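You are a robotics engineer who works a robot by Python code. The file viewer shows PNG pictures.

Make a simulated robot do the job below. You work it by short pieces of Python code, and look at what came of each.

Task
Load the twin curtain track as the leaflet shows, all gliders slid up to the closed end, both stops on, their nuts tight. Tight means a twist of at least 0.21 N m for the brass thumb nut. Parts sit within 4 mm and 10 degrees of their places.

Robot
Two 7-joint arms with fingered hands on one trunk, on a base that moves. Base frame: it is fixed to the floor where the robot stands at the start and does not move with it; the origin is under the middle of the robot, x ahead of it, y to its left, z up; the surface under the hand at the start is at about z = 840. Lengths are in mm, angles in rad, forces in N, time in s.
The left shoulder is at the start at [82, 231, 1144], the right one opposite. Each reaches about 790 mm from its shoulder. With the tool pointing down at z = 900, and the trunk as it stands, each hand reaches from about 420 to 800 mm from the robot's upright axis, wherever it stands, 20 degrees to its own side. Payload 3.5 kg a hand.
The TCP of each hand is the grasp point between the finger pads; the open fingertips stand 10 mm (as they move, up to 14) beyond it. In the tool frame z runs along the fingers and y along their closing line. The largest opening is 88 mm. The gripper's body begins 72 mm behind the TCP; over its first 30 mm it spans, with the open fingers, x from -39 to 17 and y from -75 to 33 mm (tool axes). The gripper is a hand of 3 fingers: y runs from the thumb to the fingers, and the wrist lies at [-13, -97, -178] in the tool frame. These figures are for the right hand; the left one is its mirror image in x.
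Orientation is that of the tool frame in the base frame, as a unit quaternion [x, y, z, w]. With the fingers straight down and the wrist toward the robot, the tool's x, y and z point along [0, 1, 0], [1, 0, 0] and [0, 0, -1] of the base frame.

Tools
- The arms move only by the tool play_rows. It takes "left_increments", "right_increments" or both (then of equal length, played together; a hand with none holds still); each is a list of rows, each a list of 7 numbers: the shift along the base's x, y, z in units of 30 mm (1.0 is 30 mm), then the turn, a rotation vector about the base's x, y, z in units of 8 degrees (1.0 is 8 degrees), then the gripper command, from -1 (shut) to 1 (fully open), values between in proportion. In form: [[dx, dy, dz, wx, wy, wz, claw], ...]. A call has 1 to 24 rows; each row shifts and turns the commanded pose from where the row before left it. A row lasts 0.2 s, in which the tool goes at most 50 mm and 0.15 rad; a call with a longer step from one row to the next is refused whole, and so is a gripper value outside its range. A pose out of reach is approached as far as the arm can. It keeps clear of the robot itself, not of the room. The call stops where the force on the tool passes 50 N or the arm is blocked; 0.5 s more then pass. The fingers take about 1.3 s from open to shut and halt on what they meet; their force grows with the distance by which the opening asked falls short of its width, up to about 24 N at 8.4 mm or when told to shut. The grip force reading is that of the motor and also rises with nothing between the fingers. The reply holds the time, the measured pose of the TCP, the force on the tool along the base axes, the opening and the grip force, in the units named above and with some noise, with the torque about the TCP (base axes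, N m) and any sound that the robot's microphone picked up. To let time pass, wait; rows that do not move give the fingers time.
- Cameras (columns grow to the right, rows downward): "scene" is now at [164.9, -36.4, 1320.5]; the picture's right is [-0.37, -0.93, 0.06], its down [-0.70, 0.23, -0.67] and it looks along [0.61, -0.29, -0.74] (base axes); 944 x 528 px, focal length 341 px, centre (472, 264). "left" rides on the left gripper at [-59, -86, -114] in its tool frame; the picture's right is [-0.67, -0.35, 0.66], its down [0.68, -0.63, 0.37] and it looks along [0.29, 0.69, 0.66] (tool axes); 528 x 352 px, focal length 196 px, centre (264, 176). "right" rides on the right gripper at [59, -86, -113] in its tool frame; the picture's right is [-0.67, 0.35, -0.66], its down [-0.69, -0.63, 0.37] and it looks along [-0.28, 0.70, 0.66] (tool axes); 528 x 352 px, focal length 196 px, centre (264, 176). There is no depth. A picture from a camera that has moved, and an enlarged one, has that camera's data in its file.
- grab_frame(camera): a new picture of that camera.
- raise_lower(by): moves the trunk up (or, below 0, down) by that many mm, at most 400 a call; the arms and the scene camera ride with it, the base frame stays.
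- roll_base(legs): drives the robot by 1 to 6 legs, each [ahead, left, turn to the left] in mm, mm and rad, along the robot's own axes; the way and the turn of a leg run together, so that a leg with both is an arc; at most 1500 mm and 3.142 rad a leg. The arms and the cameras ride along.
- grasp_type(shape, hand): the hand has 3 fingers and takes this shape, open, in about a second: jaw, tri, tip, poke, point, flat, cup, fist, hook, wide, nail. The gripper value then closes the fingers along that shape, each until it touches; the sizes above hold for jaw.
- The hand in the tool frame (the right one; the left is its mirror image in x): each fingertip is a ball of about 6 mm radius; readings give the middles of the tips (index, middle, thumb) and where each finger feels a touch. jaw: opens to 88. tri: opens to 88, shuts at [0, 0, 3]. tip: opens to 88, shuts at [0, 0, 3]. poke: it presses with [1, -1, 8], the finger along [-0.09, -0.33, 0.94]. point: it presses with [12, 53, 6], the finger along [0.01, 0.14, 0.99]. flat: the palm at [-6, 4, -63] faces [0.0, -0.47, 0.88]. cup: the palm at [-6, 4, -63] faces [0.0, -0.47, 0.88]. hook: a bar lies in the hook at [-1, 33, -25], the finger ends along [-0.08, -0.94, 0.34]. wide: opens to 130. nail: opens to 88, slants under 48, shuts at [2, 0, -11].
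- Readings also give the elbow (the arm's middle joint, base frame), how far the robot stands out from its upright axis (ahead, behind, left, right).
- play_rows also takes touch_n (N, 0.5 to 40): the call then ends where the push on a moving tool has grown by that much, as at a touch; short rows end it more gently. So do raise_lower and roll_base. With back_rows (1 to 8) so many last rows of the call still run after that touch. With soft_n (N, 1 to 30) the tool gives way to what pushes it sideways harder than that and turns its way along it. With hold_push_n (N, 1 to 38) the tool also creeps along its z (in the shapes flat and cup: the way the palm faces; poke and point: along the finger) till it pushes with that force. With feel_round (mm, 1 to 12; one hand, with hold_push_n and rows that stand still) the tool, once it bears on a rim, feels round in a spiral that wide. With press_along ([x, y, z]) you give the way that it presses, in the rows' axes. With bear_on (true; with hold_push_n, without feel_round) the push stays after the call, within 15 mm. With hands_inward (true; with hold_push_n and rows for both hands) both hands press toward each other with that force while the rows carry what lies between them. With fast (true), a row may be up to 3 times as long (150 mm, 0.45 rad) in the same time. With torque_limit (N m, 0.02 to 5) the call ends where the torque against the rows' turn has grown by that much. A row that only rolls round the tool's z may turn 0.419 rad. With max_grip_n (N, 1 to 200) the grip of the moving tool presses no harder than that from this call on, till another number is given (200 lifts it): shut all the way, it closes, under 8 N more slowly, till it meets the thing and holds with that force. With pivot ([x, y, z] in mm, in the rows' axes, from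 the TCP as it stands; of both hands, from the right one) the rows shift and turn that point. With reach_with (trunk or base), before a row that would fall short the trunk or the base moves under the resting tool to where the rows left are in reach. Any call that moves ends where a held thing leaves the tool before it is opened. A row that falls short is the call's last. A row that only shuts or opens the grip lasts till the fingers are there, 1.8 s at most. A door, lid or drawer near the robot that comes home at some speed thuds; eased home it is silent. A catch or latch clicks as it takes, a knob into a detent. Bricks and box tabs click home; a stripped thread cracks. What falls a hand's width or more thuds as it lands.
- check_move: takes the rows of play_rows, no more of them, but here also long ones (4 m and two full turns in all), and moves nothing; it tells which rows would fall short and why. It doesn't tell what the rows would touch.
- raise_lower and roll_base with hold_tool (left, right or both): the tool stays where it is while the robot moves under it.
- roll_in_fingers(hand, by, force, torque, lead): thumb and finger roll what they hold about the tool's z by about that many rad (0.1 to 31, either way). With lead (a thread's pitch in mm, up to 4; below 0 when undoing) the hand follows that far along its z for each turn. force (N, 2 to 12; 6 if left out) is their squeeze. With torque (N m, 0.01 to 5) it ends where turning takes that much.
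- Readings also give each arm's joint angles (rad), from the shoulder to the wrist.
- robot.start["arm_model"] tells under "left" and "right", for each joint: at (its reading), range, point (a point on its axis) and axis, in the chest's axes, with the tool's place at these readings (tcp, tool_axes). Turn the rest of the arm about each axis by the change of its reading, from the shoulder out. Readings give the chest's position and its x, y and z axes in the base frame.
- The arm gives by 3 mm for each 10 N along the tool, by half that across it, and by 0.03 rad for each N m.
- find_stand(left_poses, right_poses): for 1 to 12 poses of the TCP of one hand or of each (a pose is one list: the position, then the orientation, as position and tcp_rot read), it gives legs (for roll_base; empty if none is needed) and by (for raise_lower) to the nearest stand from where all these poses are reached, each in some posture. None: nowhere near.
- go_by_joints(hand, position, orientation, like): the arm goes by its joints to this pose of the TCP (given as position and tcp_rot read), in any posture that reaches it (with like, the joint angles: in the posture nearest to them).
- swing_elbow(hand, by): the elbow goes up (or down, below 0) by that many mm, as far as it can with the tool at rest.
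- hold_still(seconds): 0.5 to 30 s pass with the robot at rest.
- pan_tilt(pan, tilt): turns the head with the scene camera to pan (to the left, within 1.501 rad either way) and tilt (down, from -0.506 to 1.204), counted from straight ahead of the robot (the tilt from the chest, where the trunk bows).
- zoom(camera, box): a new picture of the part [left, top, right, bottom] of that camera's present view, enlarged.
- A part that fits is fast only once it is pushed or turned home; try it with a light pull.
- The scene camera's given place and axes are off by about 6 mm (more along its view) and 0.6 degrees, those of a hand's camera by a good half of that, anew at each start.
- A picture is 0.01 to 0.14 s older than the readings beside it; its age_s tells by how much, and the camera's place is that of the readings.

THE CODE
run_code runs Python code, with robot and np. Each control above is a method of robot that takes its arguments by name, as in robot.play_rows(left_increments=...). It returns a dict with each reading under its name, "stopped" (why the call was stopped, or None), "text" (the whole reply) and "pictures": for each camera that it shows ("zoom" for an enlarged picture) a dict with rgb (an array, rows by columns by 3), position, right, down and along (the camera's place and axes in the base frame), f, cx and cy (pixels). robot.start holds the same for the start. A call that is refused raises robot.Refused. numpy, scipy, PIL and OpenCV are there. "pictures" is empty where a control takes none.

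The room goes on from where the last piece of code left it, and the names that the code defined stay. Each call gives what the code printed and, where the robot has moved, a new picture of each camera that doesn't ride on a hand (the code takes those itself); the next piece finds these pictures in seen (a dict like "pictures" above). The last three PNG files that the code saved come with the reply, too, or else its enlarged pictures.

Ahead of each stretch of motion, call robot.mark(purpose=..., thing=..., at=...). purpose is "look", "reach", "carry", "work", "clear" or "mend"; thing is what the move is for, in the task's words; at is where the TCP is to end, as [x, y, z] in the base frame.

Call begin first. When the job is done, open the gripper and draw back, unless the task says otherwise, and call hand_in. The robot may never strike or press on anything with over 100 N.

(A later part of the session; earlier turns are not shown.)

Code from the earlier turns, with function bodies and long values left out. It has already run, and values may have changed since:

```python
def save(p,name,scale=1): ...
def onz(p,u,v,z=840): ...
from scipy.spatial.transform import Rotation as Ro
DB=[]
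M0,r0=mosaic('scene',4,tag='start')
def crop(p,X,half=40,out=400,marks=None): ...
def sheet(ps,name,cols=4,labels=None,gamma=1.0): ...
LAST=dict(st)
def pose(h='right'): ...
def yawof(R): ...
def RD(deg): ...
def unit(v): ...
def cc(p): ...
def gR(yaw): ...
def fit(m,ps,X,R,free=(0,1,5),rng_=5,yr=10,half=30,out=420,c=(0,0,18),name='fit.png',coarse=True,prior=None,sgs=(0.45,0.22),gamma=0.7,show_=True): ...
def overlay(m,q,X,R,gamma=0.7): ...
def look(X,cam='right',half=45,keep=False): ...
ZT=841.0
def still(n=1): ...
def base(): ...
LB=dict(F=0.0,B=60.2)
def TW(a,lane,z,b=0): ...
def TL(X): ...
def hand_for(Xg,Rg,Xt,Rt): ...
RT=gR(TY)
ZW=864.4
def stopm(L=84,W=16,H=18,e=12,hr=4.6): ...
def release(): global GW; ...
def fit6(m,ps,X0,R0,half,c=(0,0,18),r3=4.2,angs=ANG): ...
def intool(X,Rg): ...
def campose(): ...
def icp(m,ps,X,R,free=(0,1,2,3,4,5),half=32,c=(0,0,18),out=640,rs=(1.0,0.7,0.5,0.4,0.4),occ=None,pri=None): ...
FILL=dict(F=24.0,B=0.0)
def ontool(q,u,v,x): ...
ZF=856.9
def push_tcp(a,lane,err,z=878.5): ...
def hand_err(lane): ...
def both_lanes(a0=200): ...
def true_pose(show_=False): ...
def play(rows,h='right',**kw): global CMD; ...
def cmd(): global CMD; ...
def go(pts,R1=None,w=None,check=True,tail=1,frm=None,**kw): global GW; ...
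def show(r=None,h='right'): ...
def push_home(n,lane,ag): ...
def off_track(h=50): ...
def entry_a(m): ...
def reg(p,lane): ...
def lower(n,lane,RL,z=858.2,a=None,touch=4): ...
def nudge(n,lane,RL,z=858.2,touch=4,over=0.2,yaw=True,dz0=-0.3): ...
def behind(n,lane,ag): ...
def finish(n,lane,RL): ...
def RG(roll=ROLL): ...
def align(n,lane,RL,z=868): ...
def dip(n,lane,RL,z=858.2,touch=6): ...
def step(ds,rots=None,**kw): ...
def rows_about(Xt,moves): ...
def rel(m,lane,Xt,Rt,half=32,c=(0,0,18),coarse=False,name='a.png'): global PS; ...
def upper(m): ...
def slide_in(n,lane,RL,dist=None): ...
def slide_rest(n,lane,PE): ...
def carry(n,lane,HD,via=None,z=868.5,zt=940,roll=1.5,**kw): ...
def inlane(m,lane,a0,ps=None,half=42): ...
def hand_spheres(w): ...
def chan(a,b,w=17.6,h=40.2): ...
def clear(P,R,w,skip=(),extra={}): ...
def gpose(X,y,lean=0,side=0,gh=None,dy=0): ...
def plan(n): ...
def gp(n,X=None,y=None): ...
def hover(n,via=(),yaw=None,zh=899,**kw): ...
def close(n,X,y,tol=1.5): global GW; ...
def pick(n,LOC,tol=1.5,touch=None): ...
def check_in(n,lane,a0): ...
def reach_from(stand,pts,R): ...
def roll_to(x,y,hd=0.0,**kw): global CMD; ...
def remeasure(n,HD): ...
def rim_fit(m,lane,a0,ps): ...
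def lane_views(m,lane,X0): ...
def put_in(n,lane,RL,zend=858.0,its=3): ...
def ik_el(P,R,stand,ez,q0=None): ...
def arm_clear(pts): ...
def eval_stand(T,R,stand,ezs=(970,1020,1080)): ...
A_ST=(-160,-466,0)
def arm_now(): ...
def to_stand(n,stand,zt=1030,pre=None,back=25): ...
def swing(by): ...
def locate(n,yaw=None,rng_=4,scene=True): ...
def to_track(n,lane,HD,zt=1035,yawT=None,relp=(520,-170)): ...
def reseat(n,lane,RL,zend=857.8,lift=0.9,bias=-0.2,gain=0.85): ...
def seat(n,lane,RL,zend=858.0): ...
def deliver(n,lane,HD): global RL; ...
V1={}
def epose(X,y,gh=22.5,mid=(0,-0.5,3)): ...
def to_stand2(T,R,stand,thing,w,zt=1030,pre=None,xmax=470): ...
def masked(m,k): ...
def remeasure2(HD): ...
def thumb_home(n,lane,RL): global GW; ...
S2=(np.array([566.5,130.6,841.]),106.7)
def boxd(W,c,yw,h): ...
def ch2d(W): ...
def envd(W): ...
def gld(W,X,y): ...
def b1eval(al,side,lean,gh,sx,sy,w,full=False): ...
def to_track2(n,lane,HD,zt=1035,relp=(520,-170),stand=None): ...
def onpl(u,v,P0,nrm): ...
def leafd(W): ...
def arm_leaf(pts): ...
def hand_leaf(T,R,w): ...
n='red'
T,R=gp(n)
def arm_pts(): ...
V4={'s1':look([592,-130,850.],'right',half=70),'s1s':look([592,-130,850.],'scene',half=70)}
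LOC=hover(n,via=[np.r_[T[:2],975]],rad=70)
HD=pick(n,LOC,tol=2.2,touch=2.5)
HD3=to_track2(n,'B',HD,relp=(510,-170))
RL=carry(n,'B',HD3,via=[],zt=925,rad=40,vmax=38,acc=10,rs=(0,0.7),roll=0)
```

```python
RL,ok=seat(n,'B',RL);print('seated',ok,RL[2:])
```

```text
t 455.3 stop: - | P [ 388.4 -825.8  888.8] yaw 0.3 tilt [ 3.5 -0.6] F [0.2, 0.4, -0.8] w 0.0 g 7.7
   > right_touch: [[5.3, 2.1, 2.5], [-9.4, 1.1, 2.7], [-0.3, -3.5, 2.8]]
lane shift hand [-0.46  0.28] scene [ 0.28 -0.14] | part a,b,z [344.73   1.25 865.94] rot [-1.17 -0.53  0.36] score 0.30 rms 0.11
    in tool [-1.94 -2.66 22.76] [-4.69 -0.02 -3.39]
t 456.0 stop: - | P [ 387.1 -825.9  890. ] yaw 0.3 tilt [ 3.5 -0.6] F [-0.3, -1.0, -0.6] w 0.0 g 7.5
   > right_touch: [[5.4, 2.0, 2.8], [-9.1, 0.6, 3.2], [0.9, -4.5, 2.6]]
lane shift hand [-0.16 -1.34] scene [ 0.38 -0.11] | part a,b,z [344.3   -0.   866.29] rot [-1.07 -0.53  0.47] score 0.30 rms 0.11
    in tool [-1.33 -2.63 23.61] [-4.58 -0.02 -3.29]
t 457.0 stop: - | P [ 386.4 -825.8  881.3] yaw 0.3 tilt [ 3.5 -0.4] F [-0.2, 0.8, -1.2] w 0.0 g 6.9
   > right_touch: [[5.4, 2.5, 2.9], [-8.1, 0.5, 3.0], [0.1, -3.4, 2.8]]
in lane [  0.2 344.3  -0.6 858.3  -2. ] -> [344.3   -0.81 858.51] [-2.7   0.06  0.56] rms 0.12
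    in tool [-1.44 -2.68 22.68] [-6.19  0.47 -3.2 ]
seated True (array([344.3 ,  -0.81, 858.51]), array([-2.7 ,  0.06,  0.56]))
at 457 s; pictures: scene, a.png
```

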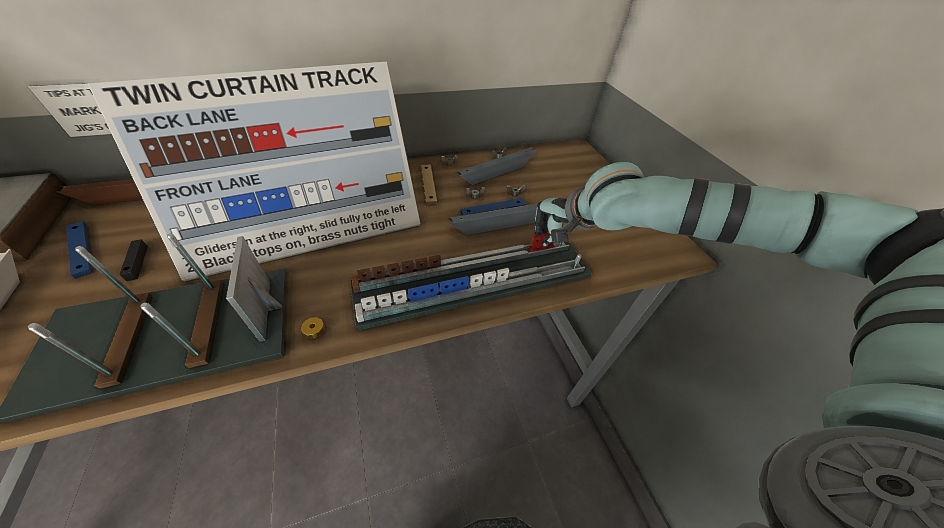

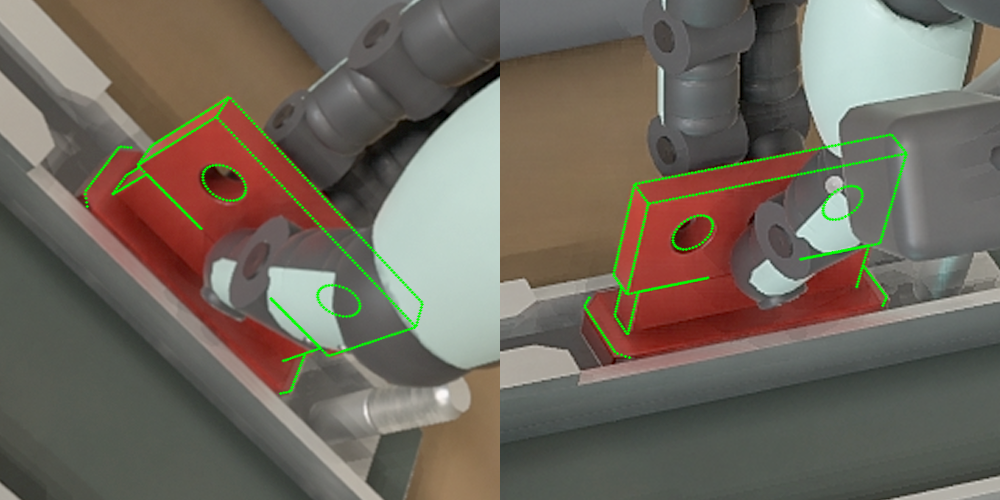

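```python
RL=(RL[0],RL[1],np.array([RL[2][0],np.clip(RL[2][1],-0.6,0.6),RL[2][2]]),RL[3])
PE,r=slide_in(n,'B',RL)
if not r['stopped']:
    ok=slide_rest(n,'B',PE);print(ok,FILL)
    if ok: release()
```

```text
t 458.8 stop: - | P [ 388.4 -799.4  878.4] yaw 0.3 tilt [ 3.5 -0.6] F [0.7, 0.6, 0.7] w 0.0 g 7.5
   > right_touch: [[3.5, 1.7, 3.0], [-9.2, 1.0, 4.1], [-0.1, -3.7, 2.5]]
   err [-0.11  0.   -2.14] rows 7 elbow [52.9, -978.5, 1116.2]
t 460.1 stop: - | P [ 389.4 -783.9  880.8] yaw 0.3 tilt [ 3.5 -0.6] F [0.4, 0.4, -1.1] w 0.0 g 7.9
   > right_touch: [[4.3, 2.6, 3.7], [-8.5, 0.6, 4.6], [-0.4, -5.0, 3.2]]
   err [-0.07 -0.47  0.06] rows 5 elbow [60.5, -973.3, 1106.9]
t 462.2 stop: - | P [ 397.3 -657.1  879.2] yaw 0.3 tilt [ 3.5 -0.6] F [-0.1, -0.1, -0.3] w 0.0 g 7.4
   > right_touch: [[4.4, 1.4, 3.1], [-8.8, 0.4, 4.3], [-0.2, -5.2, 2.8]]
   err [ 0.24  0.56 -1.54] rows 9 elbow [137.3, -907.4, 1072.7]
t 463.9 stop: stopped in row 6 (right hand): the force on the tool changed by as much as was asked; the  | P [ 398.3 -650.6  880. ] yaw 0.3 tilt [ 3.5 -0.6] F [-0.9, -3.2, -1.2] w 0.6 g 7.8
   > right_touch: [[5.1, 1.7, 3.6], [-8.9, 0.3, 3.5], [0.0, -4.3, 1.9]]
   err [ 0.46 -5.92 -0.74] rows 6 elbow [142.4, -907.0, 1070.2]
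end vs expected [-1.12  0.82 -0.74]
True {'F': 246.5, 'B': 196.0}
t 465.1 stop: - | P [ 398.1 -648.   881.1] yaw 0.3 tilt [ 3.5 -0.6] F [0.0, 0.2, -0.4] w 16.4 g 0.1
   > right_mean force: [-0.15, -0.72, -0.39]
at 465 s; pictures: scene, a.png
```

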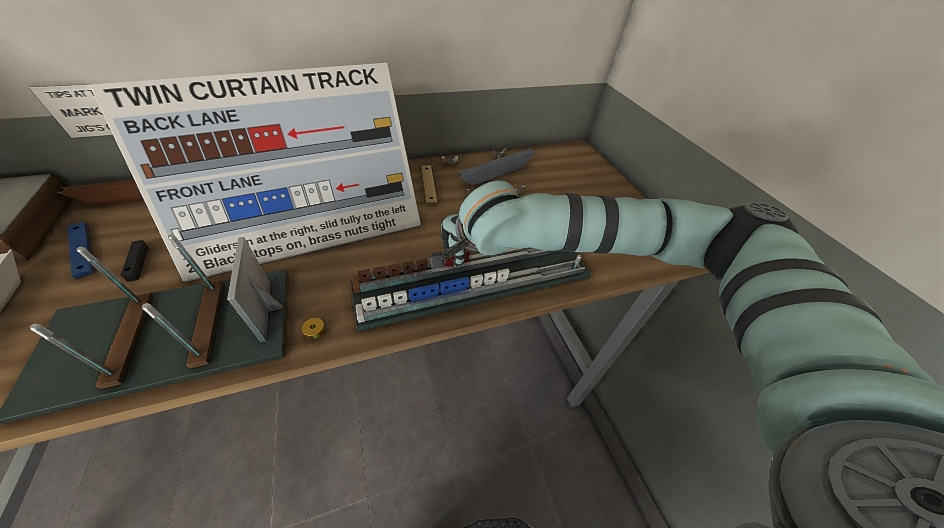

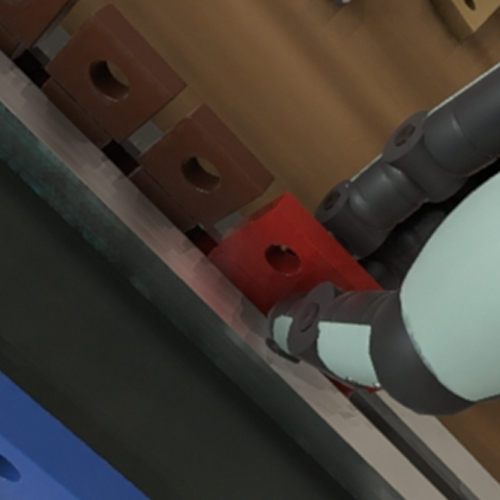

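```python
SM=stopm();ov=[]
for p in (V1['s1'][0],V4['s1'],V4['s1s']):
    X,R,sc,o=fit(SM,[p],np.array([561.8,-130.3,841]),gR(-90),rng_=4,yr=4,half=55,c=(-30,0,9),show_=False,out=500);print(X,yawof(R),sc);ov+=o
sheet(ov,'a.png',3)
S1=(np.array([562.2,-130.2,841.]),-90.0)
def spose(S,d,gh=14,lean=0,side=0,dy=0,sy=0):
    X=S[0]+gR(S[1])@[-d,0,0];T,R=gpose(X,S[1],lean,side,gh+3,dy);return T+R@[0,sy,0],R
for side in (0,-20,20):
  T,R=spose(S1,30,side=side);print('side',side,T,R[:,2],clear(T,R,24),hand_leaf(T,R,24))
  for st in [(40,200,0),(40,350,0),(0,300,0),(40,450,0),(0,330,-25)]:
    out=[]
    for ez in (1080,1150,1220):
        q,e,m,pts=ik_el(T,R,st,ez,q0=np.array([1.6,0.9,-1.2,1.7,1.4,-1.8,2.5]));out.append('ez%d e%.0f m%.2f %s %s L%d'%(pts[3][2],e,m,np.round(q,1),arm_clear(pts),arm_leaf(pts)))
    print(st,' | '.join(out))
```

```text
[ 562.73 -129.81  841.  ] -90.21701428326223 0.44035929464215195
[ 561.59 -130.88  841.  ] -89.8960327855483 0.35872680139923807
[ 562.2  -130.85  841.  ] -89.80299745495496 0.3777972819476717
side 0 [ 594.  -130.6  858. ] [ 0.  0. -1.] (6.7, 'table', 42) 34
(40, 200, 0) ez1163 e11 m0.00 [ 1.7  1.  -1.8  1.5  1.9 -1.9  3. ] (73, 'stud1') L92 | ez1185 e4 m0.00 [ 1.8  1.  -2.   1.5  2.  -1.8  3. ] (84, 'stud1') L100 | ez1219 e0 m0.06 [ 2.   0.9 -2.3  1.5  2.  -1.5  2.9] (99, 'stud1') L109
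(40, 350, 0) ez1080 e0 m0.31 [ 1.1  1.2 -1.   1.4  1.6 -2.1  2.7] (55, 'stud2') L113 | ez1150 e0 m0.34 [ 1.5  1.3 -1.7  1.4  1.7 -1.7  2.7] (90, 'stud1') L114 | ez1220 e0 m0.08 [ 2.   1.1 -2.5  1.4  1.9 -1.3  2.5] (111, 'stud1') L115
(0, 300, 0) ez1080 e0 m0.28 [ 1.3  1.  -1.1  1.2  1.6 -2.1  2.7] (52, 'stud2') L112 | ez1150 e0 m0.33 [ 1.6  1.1 -1.8  1.2  1.8 -1.7  2.7] (89, 'stud1') L114 | ez1213 e0 m0.00 [ 2.   0.8 -2.6  1.2  2.2 -1.2  2.5] (111, 'stud1') L115
(40, 450, 0) ez1080 e0 m0.71 [ 1.1  1.2 -0.9  1.1  1.4 -1.8  2.3] (96, 'stud1') L115 | ez1150 e0 m0.71 [ 1.5  1.3 -1.8  1.1  1.7 -1.5  2.3] (107, 'stud1') L115 | ez1199 e1 m0.00 [ 1.9  1.1 -2.6  1.1  2.  -1.1  2.2] (112, 'ch1') L115
(0, 330, -25) ez1084 e27 m0.16 [ 1.6  0.2 -1.3  0.2  1.4 -1.6  2.1] (103, 'stud1') L126 | ez1092 e27 m0.23 [ 1.7  0.2 -2.   0.3  2.1 -1.5  2.1] (104, 'stud1') L126 | ez1110 e29 m0.00 [ 1.8  0.2 -2.6  0.4  2.5 -1.4  2.1] (105, 'stud1') L127
side -20 [ 594.92 -130.6   857.2 ] [-0.34 -0.   -0.94] (5.2, 'table', 0) 45
(40, 200, 0) ez1096 e1 m0.00 [ 1.5  0.8 -1.4  1.1  2.2 -2.5  3. ] (52, 'stud1') L79 | ez1150 e0 m0.23 [ 1.7  0.8 -1.9  1.1  2.3 -2.1  2.8] (86, 'stud1') L88 | ez1201 e1 m0.00 [ 2.   0.6 -2.6  1.1  2.6 -1.6  2.4] (97, 'box') L105
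(40, 350, 0) ez1079 e0 m0.52 [ 1.3  1.  -1.2  0.9  1.8 -2.3  2.5] (79, 'stud2') L108 | ez1150 e0 m0.52 [ 1.7  1.  -2.   0.9  2.2 -1.8  2.3] (96, 'box') L112 | ez1180 e2 m0.00 [ 1.8  0.8 -2.6  0.9  2.4 -1.5  2.2] (98, 'box') L115
(0, 300, 0) ez1080 e0 m0.57 [ 1.4  0.7 -1.2  0.6  1.8 -2.2  2.4] (92, 'stud2') L111 | ez1139 e1 m0.00 [ 1.8  0.6 -2.6  0.6  2.6 -1.7  2.1] (97, 'box') L115 | ez1151 e6 m0.00 [ 1.8  0.7 -2.6  0.7  2.6 -1.7  2.1] (99, 'box') L115
(40, 450, 0) ez1080 e0 m0.40 [ 1.3  0.9 -1.2  0.4  1.5 -1.9  1.9] (96, 'box') L115 | ez1125 e3 m0.00 [ 1.6  0.9 -2.6  0.5  2.5 -1.5  1.8] (97, 'box') L116 | ez1140 e8 m0.00 [ 1.7  0.9 -2.6  0.6  2.5 -1.5  1.8] (99, 'box') L117
(0, 330, -25) ez1086 e77 m0.16 [ 1.6  0.2 -1.4  0.2  1.6 -1.9  2. ] (112, 'ch1') L136 | ez1087 e77 m0.17 [ 1.7  0.2 -1.6  0.2  1.8 -1.8  2. ] (113, 'ch1') L136 | ez1092 e78 m0.20 [ 1.7  0.2 -2.   0.2  2.1 -1.8  2. ] (115, 'ch1') L136
side 20 [ 592.87 -130.6   858.43] [ 0.34  0.   -0.94] (4.9, 'table', 21) 31
(40, 200, 0) ez911 e10 m0.00 [ 0.7  0.6 -0.3  1.7  1.1 -2.7  3. ] (-32, 'stud2') L118 | ez919 e15 m0.00 [ 0.7  0.6 -0.3  1.7  1.1 -2.6  3. ] (-41, 'stud2') L113 | ez1255 e49 m0.00 [ 2.1  0.8 -2.6  1.6  1.9 -1.1  3. ] (89, 'stud1') L99
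(40, 350, 0) ez1080 e0 m0.13 [ 0.9  1.3 -0.9  1.7  1.3 -1.8  2.9] (42, 'stud2') L130 | ez1150 e0 m0.04 [ 1.4  1.4 -1.6  1.7  1.3 -1.5  3. ] (75, 'stud1') L130 | ez1208 e3 m0.00 [ 1.8  1.3 -2.2  1.6  1.4 -1.2  3. ] (83, 'stud1') L127
(0, 300, 0) ez1080 e0 m0.05 [ 1.1  1.2 -1.1  1.5  1.3 -1.9  3. ] (36, 'stud2') L130 | ez1144 e2 m0.00 [ 1.5  1.2 -1.6  1.5  1.4 -1.6  3. ] (71, 'stud1') L128 | ez1226 e6 m0.00 [ 2.   1.  -2.5  1.5  1.6 -1.1  3. ] (85, 'stud1') L125
(40, 450, 0) ez1080 e0 m0.49 [ 0.8  1.4 -0.8  1.4  1.2 -1.5  2.5] (78, 'stud2') L130 | ez1149 e0 m0.37 [ 1.3  1.5 -1.6  1.4  1.3 -1.2  2.6] (85, 'stud1') L130 | ez1217 e0 m0.00 [ 1.9  1.3 -2.6  1.4  1.4 -0.8  2.7] (86, 'stud1') L130
(0, 330, -25) ez1079 e0 m0.48 [ 1.5  0.5 -1.4  0.8  1.3 -1.5  2.5] (78, 'stud2') L130 | ez1150 e0 m0.20 [ 1.9  0.3 -2.4  0.8  2.  -1.   2.5] (86, 'stud1') L130 | ez1163 e4 m0.00 [ 1.9  0.3 -2.6  0.8  2.1 -0.9  2.5] (86, 'stud1') L132
at 465 s; pictures: a.png
```

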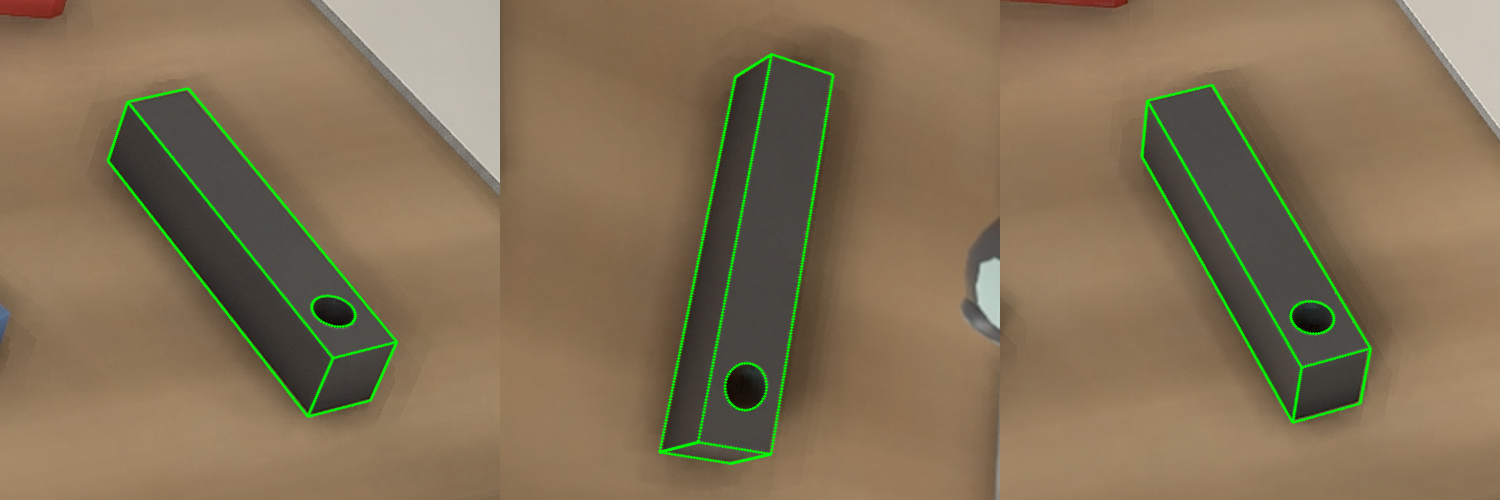

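```python
q=cc(DB[3]);print('foot',onz(q,1150/0.7,745/0.7,0),onz(q,1140/0.7,757/0.7,0))
q=cc(M0);save(q,'a.png',0.4)
def s2eval(d,lean,side,dy,gh,sy,w,full=False):
    T,R=spose(S2,d,gh,lean,side,dy,sy);S=hand_spheres(w);W=T+S[:,:3]@R.T
    Ws=W[None]+np.arange(0,40,4)[:,None,None]*np.array([0,0,1.])
    e={k:float((v-S[:,3]).min()) for k,v in envd(Ws).items()}
    tp=(W[[0,21,42]]-S2[0])@gR(S2[1]);e['tips']=np.round(tp,1).tolist()
    e['nut']=float((np.hypot(Ws[...,0]-432.4,Ws[...,1]-113)-16-S[:,3]).min())
    return (e,T,R) if full else e
for d in (55,60,63):
  for lean in (0,8,14,20):
    for side in (0,-20,20):
        e=s2eval(d,lean,side,0,12,0,19);print(d,lean,side,{k:(round(v,1) if k!='tips' else v) for k,v in e.items() if k in('ch2','s2','table','tips')})
```

```text
foot [380.03 437.12   0.  ] [373.58 463.01   0.  ]
55 0 0 {'ch2': -11.0, 's2': 0.8, 'table': 4.7, 'tips': [[-61.6, 15.6, 12.0], [-47.5, 16.1, 12.0], [-56.8, -16.4, 12.3]]}
55 0 -20 {'ch2': -7.9, 's2': 0.8, 'table': 3.2, 'tips': [[-61.2, 15.6, 9.7], [-48.0, 16.1, 14.6], [-56.8, -16.4, 11.7]]}
55 0 20 {'ch2': -14.6, 's2': 0.8, 'table': 2.9, 'tips': [[-61.2, 15.6, 14.3], [-48.0, 16.1, 9.4], [-56.6, -16.4, 12.9]]}
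55 8 0 {'ch2': -7.5, 's2': 0.7, 'table': 2.4, 'tips': [[-61.6, 15.4, 14.2], [-47.5, 15.9, 14.2], [-56.8, -16.3, 10.0]]}
55 8 -20 {'ch2': -3.5, 's2': 0.6, 'table': 1.8, 'tips': [[-61.2, 15.8, 11.9], [-48.0, 15.6, 16.8], [-56.8, -16.2, 9.4]]}
55 8 20 {'ch2': -10.8, 's2': 0.6, 'table': 3.0, 'tips': [[-61.2, 15.1, 16.4], [-48.0, 16.3, 11.7], [-56.6, -16.4, 10.6]]}
55 14 0 {'ch2': -3.5, 's2': 0.4, 'table': 0.7, 'tips': [[-61.6, 15.1, 15.8], [-47.5, 15.6, 15.9], [-56.8, -16.0, 8.3]]}
55 14 -20 {'ch2': 0.0, 's2': 0.2, 'table': 0.1, 'tips': [[-61.2, 15.7, 13.6], [-48.0, 15.0, 18.4], [-56.8, -15.8, 7.7]]}
55 14 20 {'ch2': -8.4, 's2': 0.1, 'table': 1.3, 'tips': [[-61.2, 14.6, 18.0], [-48.0, 16.2, 13.4], [-56.6, -16.1, 8.9]]}
55 20 0 {'ch2': -0.3, 's2': -0.1, 'table': -0.9, 'tips': [[-61.6, 14.7, 17.3], [-47.5, 15.1, 17.5], [-56.8, -15.5, 6.7]]}
55 20 -20 {'ch2': 3.4, 's2': -0.3, 'table': -1.5, 'tips': [[-61.2, 15.4, 15.2], [-48.0, 14.3, 19.9], [-56.8, -15.3, 6.1]]}
55 20 20 {'ch2': -5.6, 's2': -0.4, 'table': -0.4, 'tips': [[-61.2, 13.9, 19.5], [-48.0, 16.0, 15.1], [-56.6, -15.7, 7.2]]}
60 0 0 {'ch2': -9.3, 's2': 0.8, 'table': 4.7, 'tips': [[-66.6, 15.6, 12.0], [-52.5, 16.1, 12.0], [-61.8, -16.4, 12.3]]}
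60 0 -20 {'ch2': -6.8, 's2': 0.8, 'table': 3.2, 'tips': [[-66.2, 15.6, 9.7], [-53.0, 16.1, 14.6], [-61.8, -16.4, 11.7]]}
60 0 20 {'ch2': -14.1, 's2': 0.8, 'table': 2.9, 'tips': [[-66.2, 15.6, 14.3], [-53.0, 16.1, 9.4], [-61.6, -16.4, 12.9]]}
60 8 0 {'ch2': -5.8, 's2': 0.7, 'table': 2.4, 'tips': [[-66.6, 15.4, 14.2], [-52.5, 15.9, 14.2], [-61.8, -16.3, 10.0]]}
60 8 -20 {'ch2': -2.0, 's2': 0.6, 'table': 1.8, 'tips': [[-66.2, 15.8, 11.9], [-53.0, 15.6, 16.8], [-61.8, -16.2, 9.4]]}
60 8 20 {'ch2': -10.0, 's2': 0.6, 'table': 3.0, 'tips': [[-66.2, 15.1, 16.4], [-53.0, 16.3, 11.7], [-61.6, -16.4, 10.6]]}
60 14 0 {'ch2': -2.1, 's2': 0.4, 'table': 0.7, 'tips': [[-66.6, 15.1, 15.8], [-52.5, 15.6, 15.9], [-61.8, -16.0, 8.3]]}
60 14 -20 {'ch2': 1.7, 's2': 0.2, 'table': 0.1, 'tips': [[-66.2, 15.7, 13.6], [-53.0, 15.0, 18.4], [-61.8, -15.8, 7.7]]}
60 14 20 {'ch2': -6.9, 's2': 0.1, 'table': 1.3, 'tips': [[-66.2, 14.6, 18.0], [-53.0, 16.2, 13.4], [-61.6, -16.1, 8.9]]}
60 20 0 {'ch2': 1.4, 's2': -0.1, 'table': -0.9, 'tips': [[-66.6, 14.7, 17.3], [-52.5, 15.1, 17.5], [-61.8, -15.5, 6.7]]}
60 20 -20 {'ch2': 5.1, 's2': -0.3, 'table': -1.5, 'tips': [[-66.2, 15.4, 15.2], [-53.0, 14.3, 19.9], [-61.8, -15.3, 6.1]]}
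60 20 20 {'ch2': -3.9, 's2': -0.4, 'table': -0.4, 'tips': [[-66.2, 13.9, 19.5], [-53.0, 16.0, 15.1], [-61.6, -15.7, 7.2]]}
63 0 0 {'ch2': -9.1, 's2': 0.8, 'table': 4.7, 'tips': [[-69.6, 15.6, 12.0], [-55.5, 16.1, 12.0], [-64.8, -16.4, 12.3]]}
63 0 -20 {'ch2': -6.3, 's2': 0.8, 'table': 3.2, 'tips': [[-69.2, 15.6, 9.7], [-56.0, 16.1, 14.6], [-64.8, -16.4, 11.7]]}
63 0 20 {'ch2': -13.1, 's2': 0.8, 'table': 2.9, 'tips': [[-69.2, 15.6, 14.3], [-56.0, 16.1, 9.4], [-64.6, -16.4, 12.9]]}
63 8 0 {'ch2': -4.8, 's2': 0.7, 'table': 2.4, 'tips': [[-69.6, 15.4, 14.2], [-55.5, 15.9, 14.2], [-64.8, -16.3, 10.0]]}
63 8 -20 {'ch2': -1.0, 's2': 0.6, 'table': 1.8, 'tips': [[-69.2, 15.8, 11.9], [-56.0, 15.6, 16.8], [-64.8, -16.2, 9.4]]}
63 8 20 {'ch2': -10.0, 's2': 0.6, 'table': 3.0, 'tips': [[-69.2, 15.1, 16.4], [-56.0, 16.3, 11.7], [-64.6, -16.4, 10.6]]}
63 14 0 {'ch2': -1.2, 's2': 0.4, 'table': 0.7, 'tips': [[-69.6, 15.1, 15.8], [-55.5, 15.6, 15.9], [-64.8, -16.0, 8.3]]}
63 14 -20 {'ch2': 2.7, 's2': 0.2, 'table': 0.1, 'tips': [[-69.2, 15.7, 13.6], [-56.0, 15.0, 18.4], [-64.8, -15.8, 7.7]]}
63 14 20 {'ch2': -6.8, 's2': 0.1, 'table': 1.3, 'tips': [[-69.2, 14.6, 18.0], [-56.0, 16.2, 13.4], [-64.6, -16.1, 8.9]]}
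63 20 0 {'ch2': 2.4, 's2': -0.1, 'table': -0.9, 'tips': [[-69.6, 14.7, 17.3], [-55.5, 15.1, 17.5], [-64.8, -15.5, 6.7]]}
63 20 -20 {'ch2': 6.2, 's2': -0.3, 'table': -1.5, 'tips': [[-69.2, 15.4, 15.2], [-56.0, 14.3, 19.9], [-64.8, -15.3, 6.1]]}
63 20 20 {'ch2': -2.9, 's2': -0.4, 'table': -0.4, 'tips': [[-69.2, 13.9, 19.5], [-56.0, 16.0, 15.1], [-64.6, -15.7, 7.2]]}
at 465 s; pictures: a.png
```

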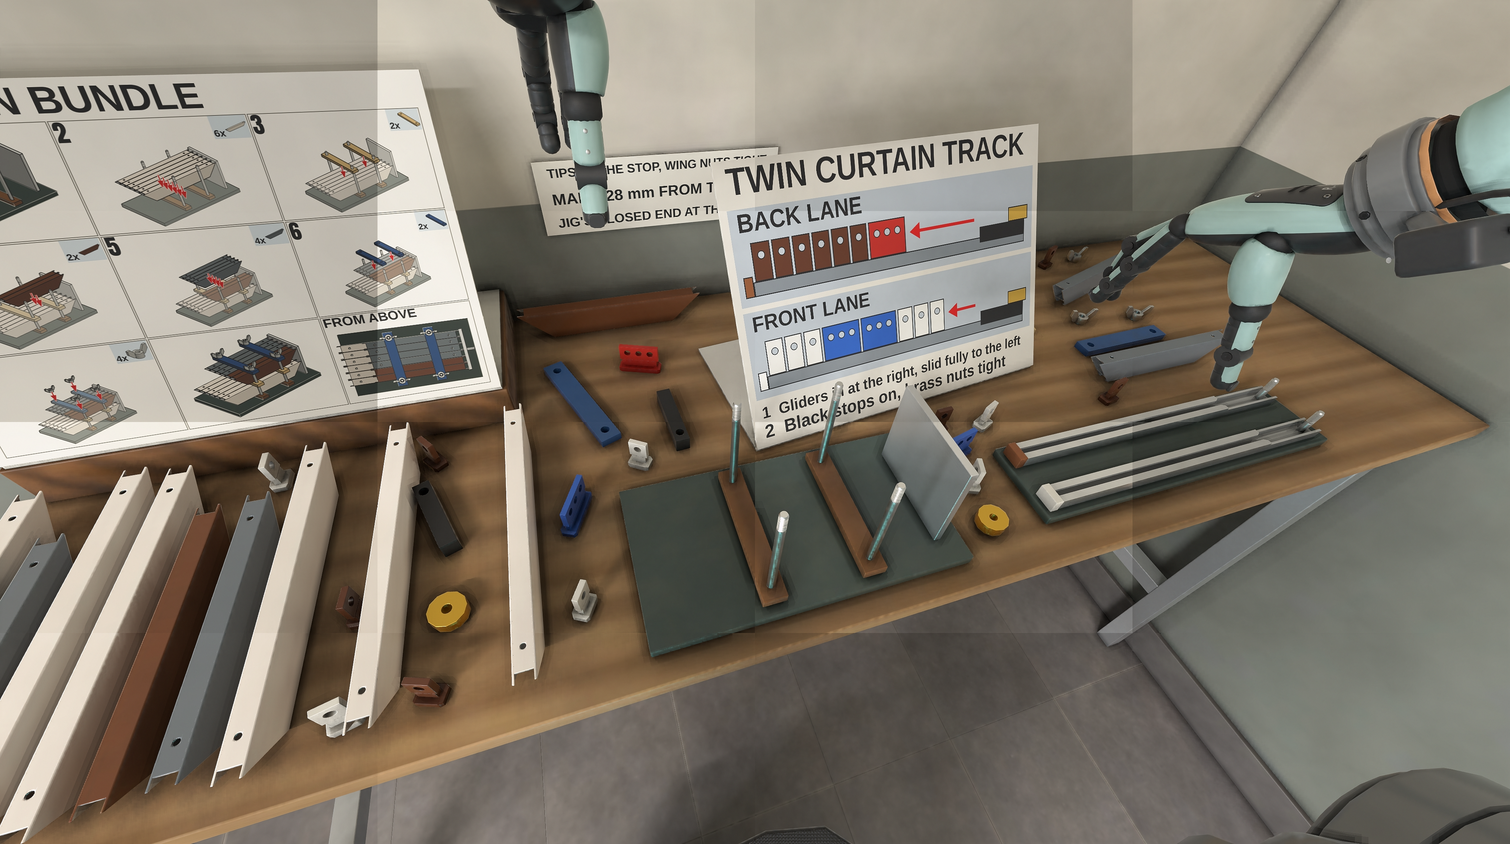

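```python
S1=(np.array([562.2,-130.4,841.]),-90.0);T,R=spose(S1,33);st=(15,380,0);print(eval_stand(T,R,st,ezs=(1080,1150)))
robot.mark(purpose='reach',thing='black stop',at=T.tolist());b=base()
Tr=np.array([b[0]+530,b[1]-330,1030])
go([cmd()+[0,0,65],Tr],RD(-50),w=17,rad=45,rs=(0.25,1),tail=0,acc=12);print(LAST['stands out'],LAST['right_joint angles'])
V5={'all':look(TW(130,'F',875,30),'scene',half=130)}
save(crop(V5['all'],TW(130,'F',875,30),150,1100),'b.png')
roll_to(*st);print(arm_now(),LAST['right_joint angles'])
```

```text
ez1079: e0 m0.52 q4 1.1 (78, 'stud2') | ez1150: e0 m0.54 q4 1.1 (100, 'stud1')
t 468.1 stop: - | P [ 374.2 -797.  1031.6] yaw -50.1 tilt [ 0.3 -0.1] F [-0.5, 0.5, -0.2] w 16.4 g 0.1
   err [-0.5 -0.8  1.6] rows 13 elbow [102.7, -941.8, 1186.0]
[566.0, 242.0, 577.0, 540.0] [1.585, 1.381, -1.155, 1.934, 1.906, -2.176, 2.485]
t 472.8 stop: - | P [ 546.5   56.7 1031.5] yaw -50.7 tilt [0.2 0.1] F [-0.9, -0.6, -0.5] w 16.4 g 0.1
   base [18.0, 391.1, -0.015] elbow [272.8, -86.4, 1188.3] out [566.0, 250.0, 576.0, 541.0]
(180, 'stud2') [1.583, 1.381, -1.154, 1.934, 1.904, -2.175, 2.484]
at 473 s; pictures: scene, b.png
```

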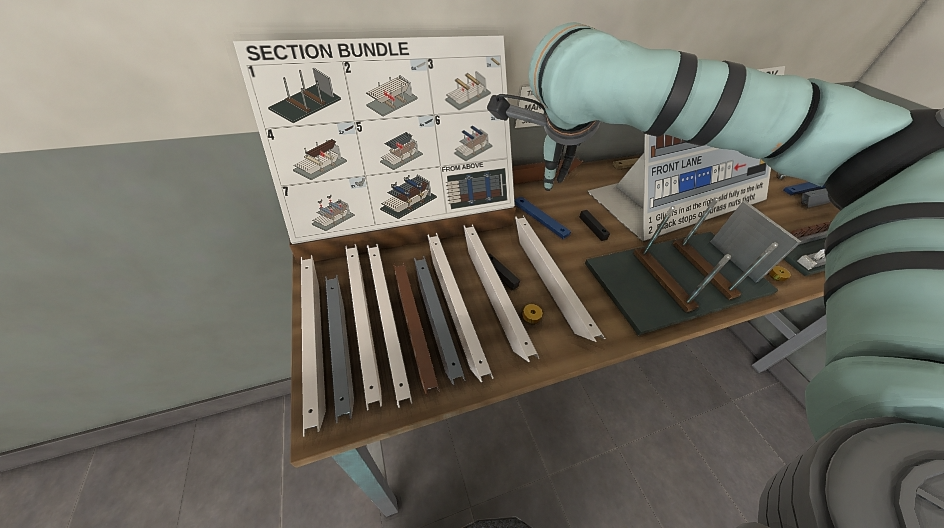

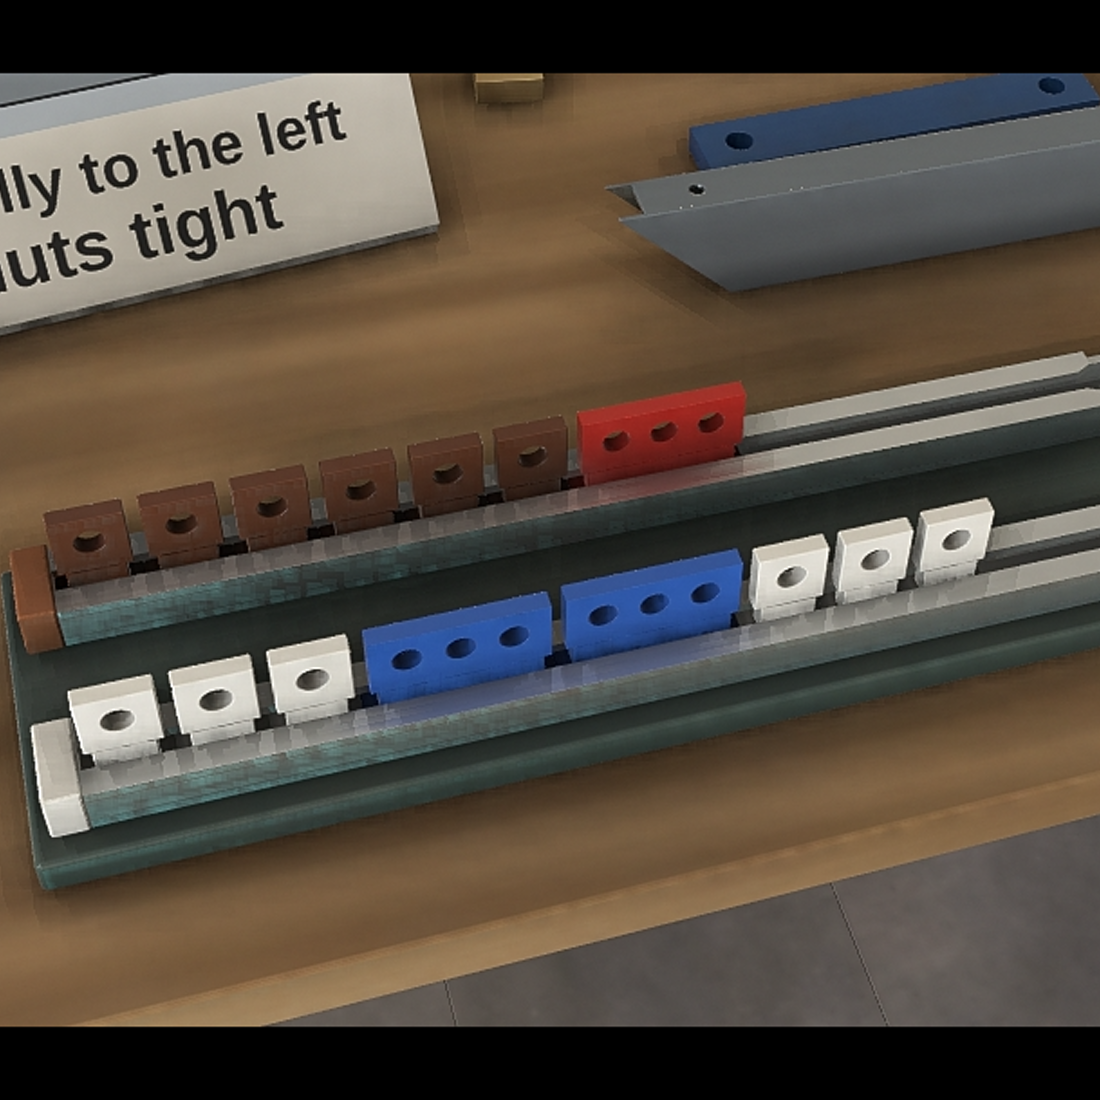

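```python
go([np.r_[T[0],T[1]+10,975],np.r_[T[:2],884]],R,w=26,rad=60,rs=(0.05,0.8),vmax=36,acc=10)
print(arm_now(),arm_leaf(arm_pts()),LAST['right_joint angles'])
def locate_stop(S):
    X0,y0=S;c=X0+gR(y0)@[-30,0,9];p=look(c,half=58)
    X,R,sc,o1=fit(SM,[p],X0,gR(y0),rng_=4,yr=4,half=52,c=(-30,0,9),show_=False);X,R,rms,o1=icp(SM,[p],X,R,free=(0,1,5),half=52,c=(-30,0,9))
    K,Rk,_=campose();d=cmd()-K;ray_=unit(c-p['position']);Xc=X+d;Xc-=ray_*(Xc[2]-ZT)/ray_[2]
    X2,R2,sc2,o2=fit(SM,[look(c,'scene',half=52)],X,R,rng_=3,yr=0,half=52,c=(-30,0,9),show_=False,out=500)
    print('hand',X,'from cmd',Xc,'%.1f %.2f'%(yawof(R),sc),'scene',X2,'%.1f %.2f'%(yawof(R2),sc2));sheet(o1+o2,'a.png',2)
    est=[X,Xc]+([X0] if np.linalg.norm(X0-X)<3 else [])+([X2] if sc2>0.24 and np.linalg.norm(X2-X)<3 else [])
    y=yawof(R);y+=360*round((y0-y)/360);return np.r_[np.mean(est,0)[:2],ZT],y
S1n=locate_stop(S1);print(S1n)
```

```text
t 475.7 stop: - | P [ 596.9 -131.3  884.8] yaw -89.8 tilt [0. 0.] F [0.5, 0.5, 0.5] w 24.4 g 0.1
   err [-0.1 -0.5  0.8] rows 12 elbow [301.6, -70.7, 1117.0]
(104, 'stud1') 116 [1.321, 1.208, -1.243, 1.169, 1.613, -1.895, 2.47]
hand [ 563.29 -130.48  841.  ] from cmd [ 562.72 -127.76  841.  ] -89.2 0.34 scene [ 562.81 -130.02  841.  ] -90.3 0.43
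(array([ 562.76, -129.66,  841.  ]), np.float64(-89.19348505181985))
at 476 s; pictures: scene, a.png
```

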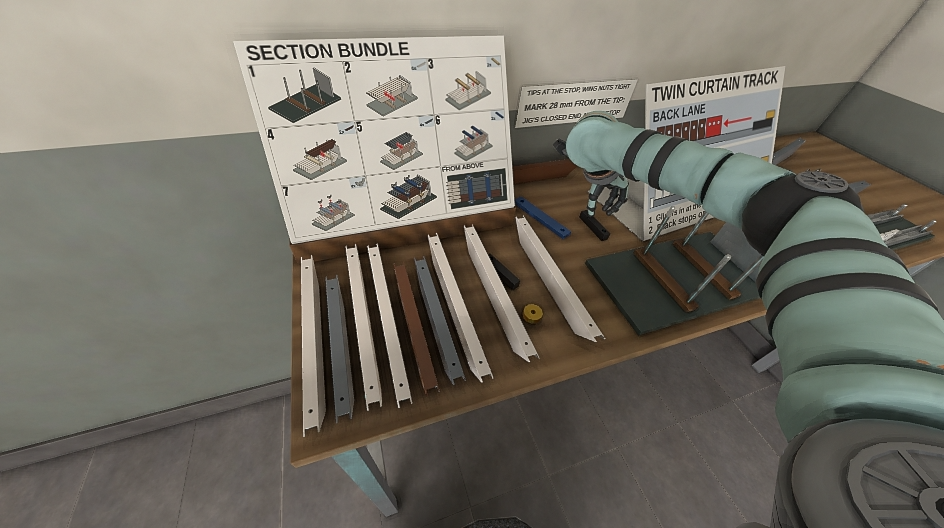

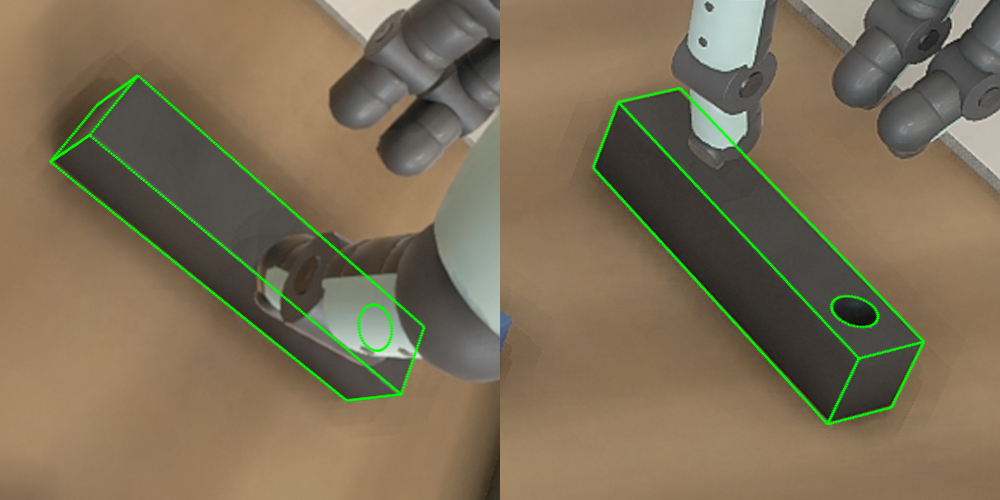

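```python
S1=(S1n[0],-89.7);T,R=spose(S1,34,gh=13);P=cmd()
r=go([np.r_[T[:2],P[2]-6],T],R,acc=8,vmax=12,rad=4,rs=(0,0.6),touch_n=2.5)
CS=(-30,0,9)
SMH=masked(SM,~((SM.P[:,0]>-42)&(SM.P[:,0]<-2)&(np.hypot(SM.P[:,0],SM.P[:,1])>5)))
def stop_in_tool(HD,scene=True,name='a.png',free=(0,1,2,3,4,5)):
    K,Rk,_=campose();X0=K+Rk@HD[0];R0=Rk@HD[1];c=X0+R0@CS
    ps=[look(c,half=58)]+([look(c,'scene',half=52)] if scene else [])
    X,Rg,sc,ov=fit6(SMH,ps,X0,R0,52,CS,r3=2.4,angs=[(a,p_,b) for a in(-4,0,4) for p_ in (-2,0,2) for b in (-3,0,3)]);X,Rg,rms,ov=icp(SMH,ps,X,Rg,half=52,c=CS,free=free);sheet(ov,name,len(ov))
    Xt=Rk.T@(X-K);Rt=Rk.T@Rg;print('stop in tool',Xt,np.degrees(Ro.from_matrix(np.diag([-1,1,-1.])@Rt).as_rotvec()),'score %.2f'%sc);return Xt,Rt
if not r['stopped']:
    P,R=pose();HD=(R.T@(S1[0]-P),R.T@gR(S1[1]));print(HD[0])
    GW=-1.0;play(still(1),max_grip_n=10);HD1=stop_in_tool(HD)
```

```text
t 477.4 stop: - | P [ 598.4 -132.1  857.6] yaw -89.8 tilt [0. 0.] F [0.5, 0.1, 0.2] w 24.4 g 0.1
   err [-0.16 -2.22  0.6 ] rows 4 elbow [305.7, -68.9, 1102.6]
[-35.63  -2.58  16.6 ]
t 478.5 stop: - | P [ 598.6 -132.   857.7] yaw -89.8 tilt [0. 0.] F [0.4, 0.0, 0.6] w 10.6 g 10.7
   > right_mean force: [-0.09, 0.14, 0.25]
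   > right_touch: [[5.0, 6.7, 3.3], [-8.4, 7.0, 4.5], [-0.7, -9.0, 2.7]]
stop in tool [-36.38  -2.27  17.84] [ 1.55 -0.76 -2.63] score 0.36
at 479 s; pictures: scene, a.png
```

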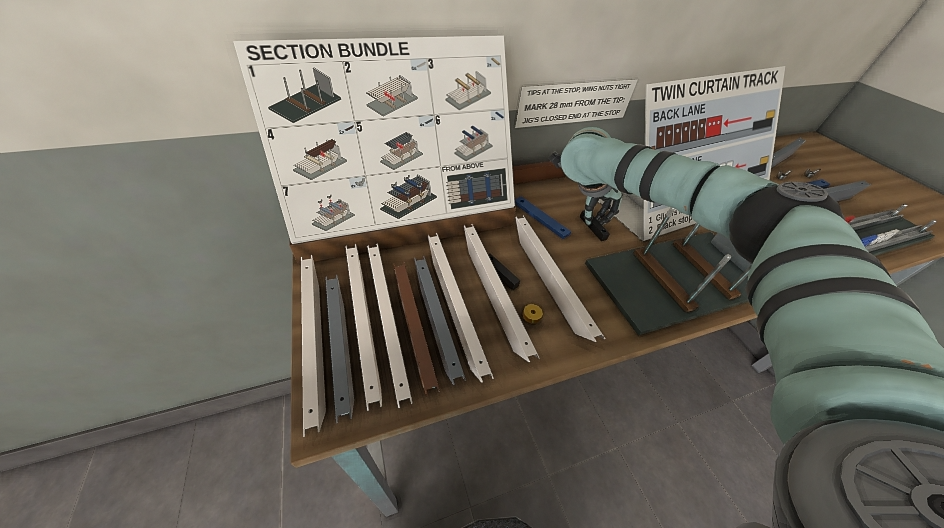

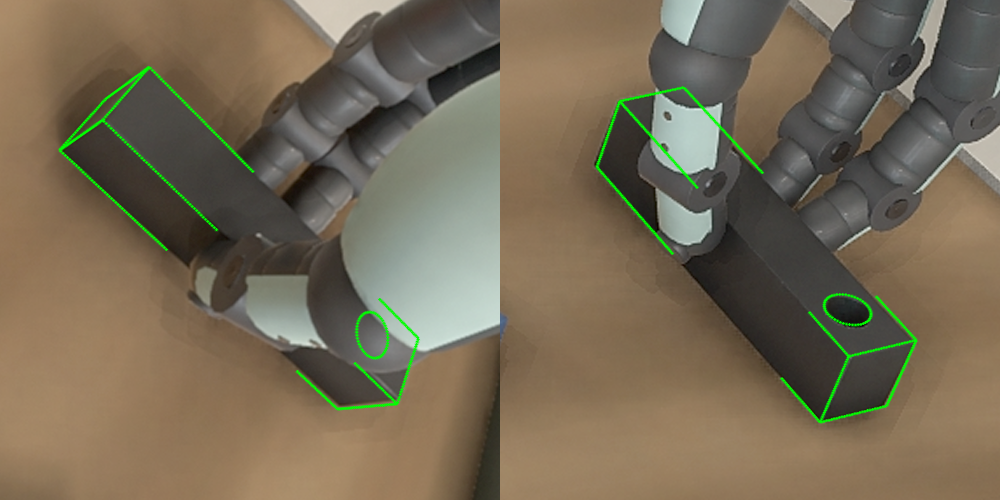

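```python
AS=385.6
def stop_to_track(lane,HD,relp=(520,-200),zt=1030,stand=None,first=None):
    Th,Rh=hand_for(TW(AS,lane,ZF),RT,*HD)
    robot.mark(purpose='carry',thing='black stop to the '+('front' if lane=='F' else 'back')+' lane',at=Th.tolist())
    P=cmd();b=base();Rz=Ro.from_euler('z',b[2]).as_matrix();Tr=Rz@[*relp,zt]+[b[0],b[1],0]
    go((first or [])+[np.r_[P[:2],zt-15],Tr],Rz@Rh,rad=55,rs=(0.2,1),tail=0,acc=10)
    roll_to(*(stand or A_ST))
stop_to_track('B',HD1,relp=(520,-230))
HD2=stop_in_tool(HD1,name='b.png')
```

```text
t 482.7 stop: - | P [ 535.5  153.4 1028. ] yaw -1.8 tilt [-1.6  1.2] F [-0.2, -0.3, -0.6] w 10.2 g 9.8
   > right_touch: [[6.1, 6.1, 4.1], [-9.3, 6.5, 4.2], [0.1, -8.6, 2.2]]
   err [ 1.01  0.27 -2.  ] rows 19 elbow [273.5, -88.4, 1160.0]
t 487.5 stop: - | P [ 372.7 -705.6 1028.9] yaw -0.3 tilt [-1.5  0.9] F [0.1, 0.6, -1.1] w 9.6 g 10.0
   > right_touch: [[6.1, 5.9, 3.3], [-9.7, 5.9, 4.2], [-0.4, -9.7, 3.5]]
   base [-151.7, -482.5, 0.016] elbow [117.2, -959.4, 1160.8] out [563.0, 240.0, 579.0, 541.0]
stop in tool [-36.53  -1.55  18.76] [-1.64  0.33 -1.03] score 0.37
at 488 s; pictures: scene, b.png
```

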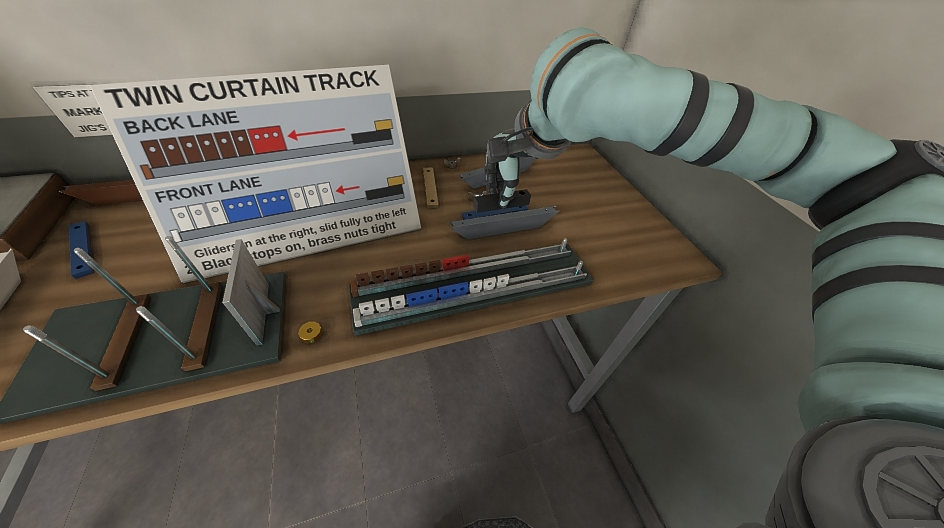

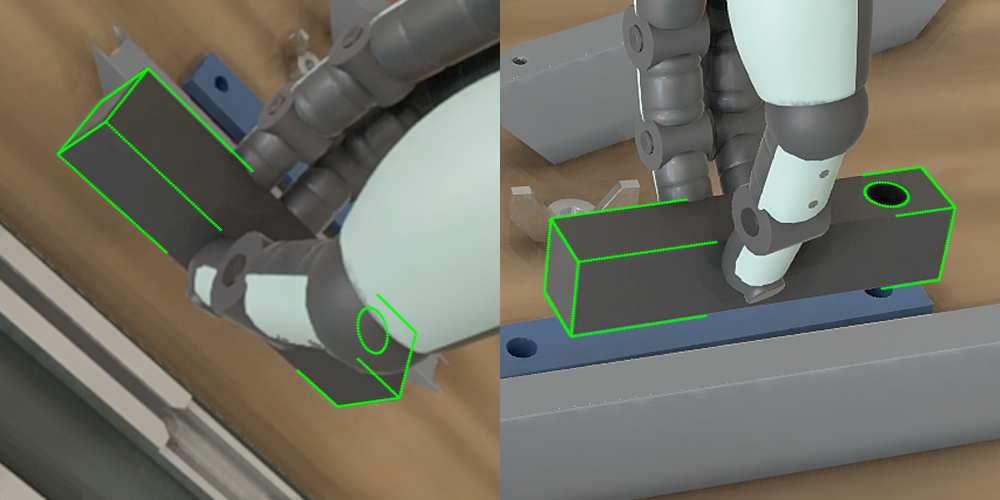

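```python
def rel_stop(lane,HD,name='a.png',search=True):
    global PS
    P,R=pose();X0=P+R@HD[0];R0=R@HD[1];c=X0+R0@CS;ps=[];ds=[]
    for cam in ('right','scene'):
        pl=look(TW(345,lane,868),cam,half=62);q,d,o=reg(pl,lane);ds.append(d[:2])
        pg=look(c,cam,half=58) if cam=='right' else dict(pl);pg['position']=pg['position']-RT@d;ps.append(pg)
    PS=ps;mm=SMH
    if X0[2]<866: mm=masked(SMH,SMH.P[:,2]>ZW+1-X0[2])
    X,Rg,sc,ov=fit6(mm,ps,X0,R0,52,CS,r3=3,angs=[(a,p_,b) for a in(-4,0,4) for p_ in (-2,0,2) for b in (-2,0,2)])
    X,Rg,rms,ov=icp(mm,ps,X,Rg,half=52,c=CS);sheet([overlay(mm,crop(p,X+Rg@[-25,0,0],55,750),X,Rg) for p in ps],name,2)
    L=TL(X)-[AS,LB[lane],0];rv=np.degrees(Ro.from_matrix(RT.T@Rg).as_rotvec())
    print('lane shift hand',ds[0],'scene',ds[1],'| hole da,b,z',L,'rot',rv,'score %.2f rms %.2f'%(sc,rms))
    Xt,Rt=intool(X,Rg);return Xt,Rt,L,rv
Th,Rh=hand_for(TW(AS,'B',894.5),RT,*HD2)
go([np.r_[Th[:2],950],Th],Rh,rad=40,vmax=36,acc=8,rs=(0,0.7),tail=1)
RS=rel_stop('B',HD2)
```

```text
t 489.9 stop: - | P [ 386.9 -832.9  913.9] yaw -2.2 tilt [ 1.5 -0.3] F [0.6, 0.2, -0.9] w 9.8 g 10.0
   > right_touch: [[5.0, 6.7, 2.6], [-9.3, 5.9, 2.7], [0.9, -9.9, 1.7]]
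   err [ 0.9  -0.77  0.82] rows 10 elbow [46.3, -998.2, 1133.9]
lane shift hand [ 1.14 -0.12] scene [ 0.29 -0.11] | hole da,b,z [ -0.69  -1.3  897.26] rot [ 0.73 -1.21 -1.2 ] score 0.38 rms 0.10
    in tool [-35.12  -3.83  16.68] [-0.83 -1.03 -2.44]
at 490 s; pictures: scene, a.png
```

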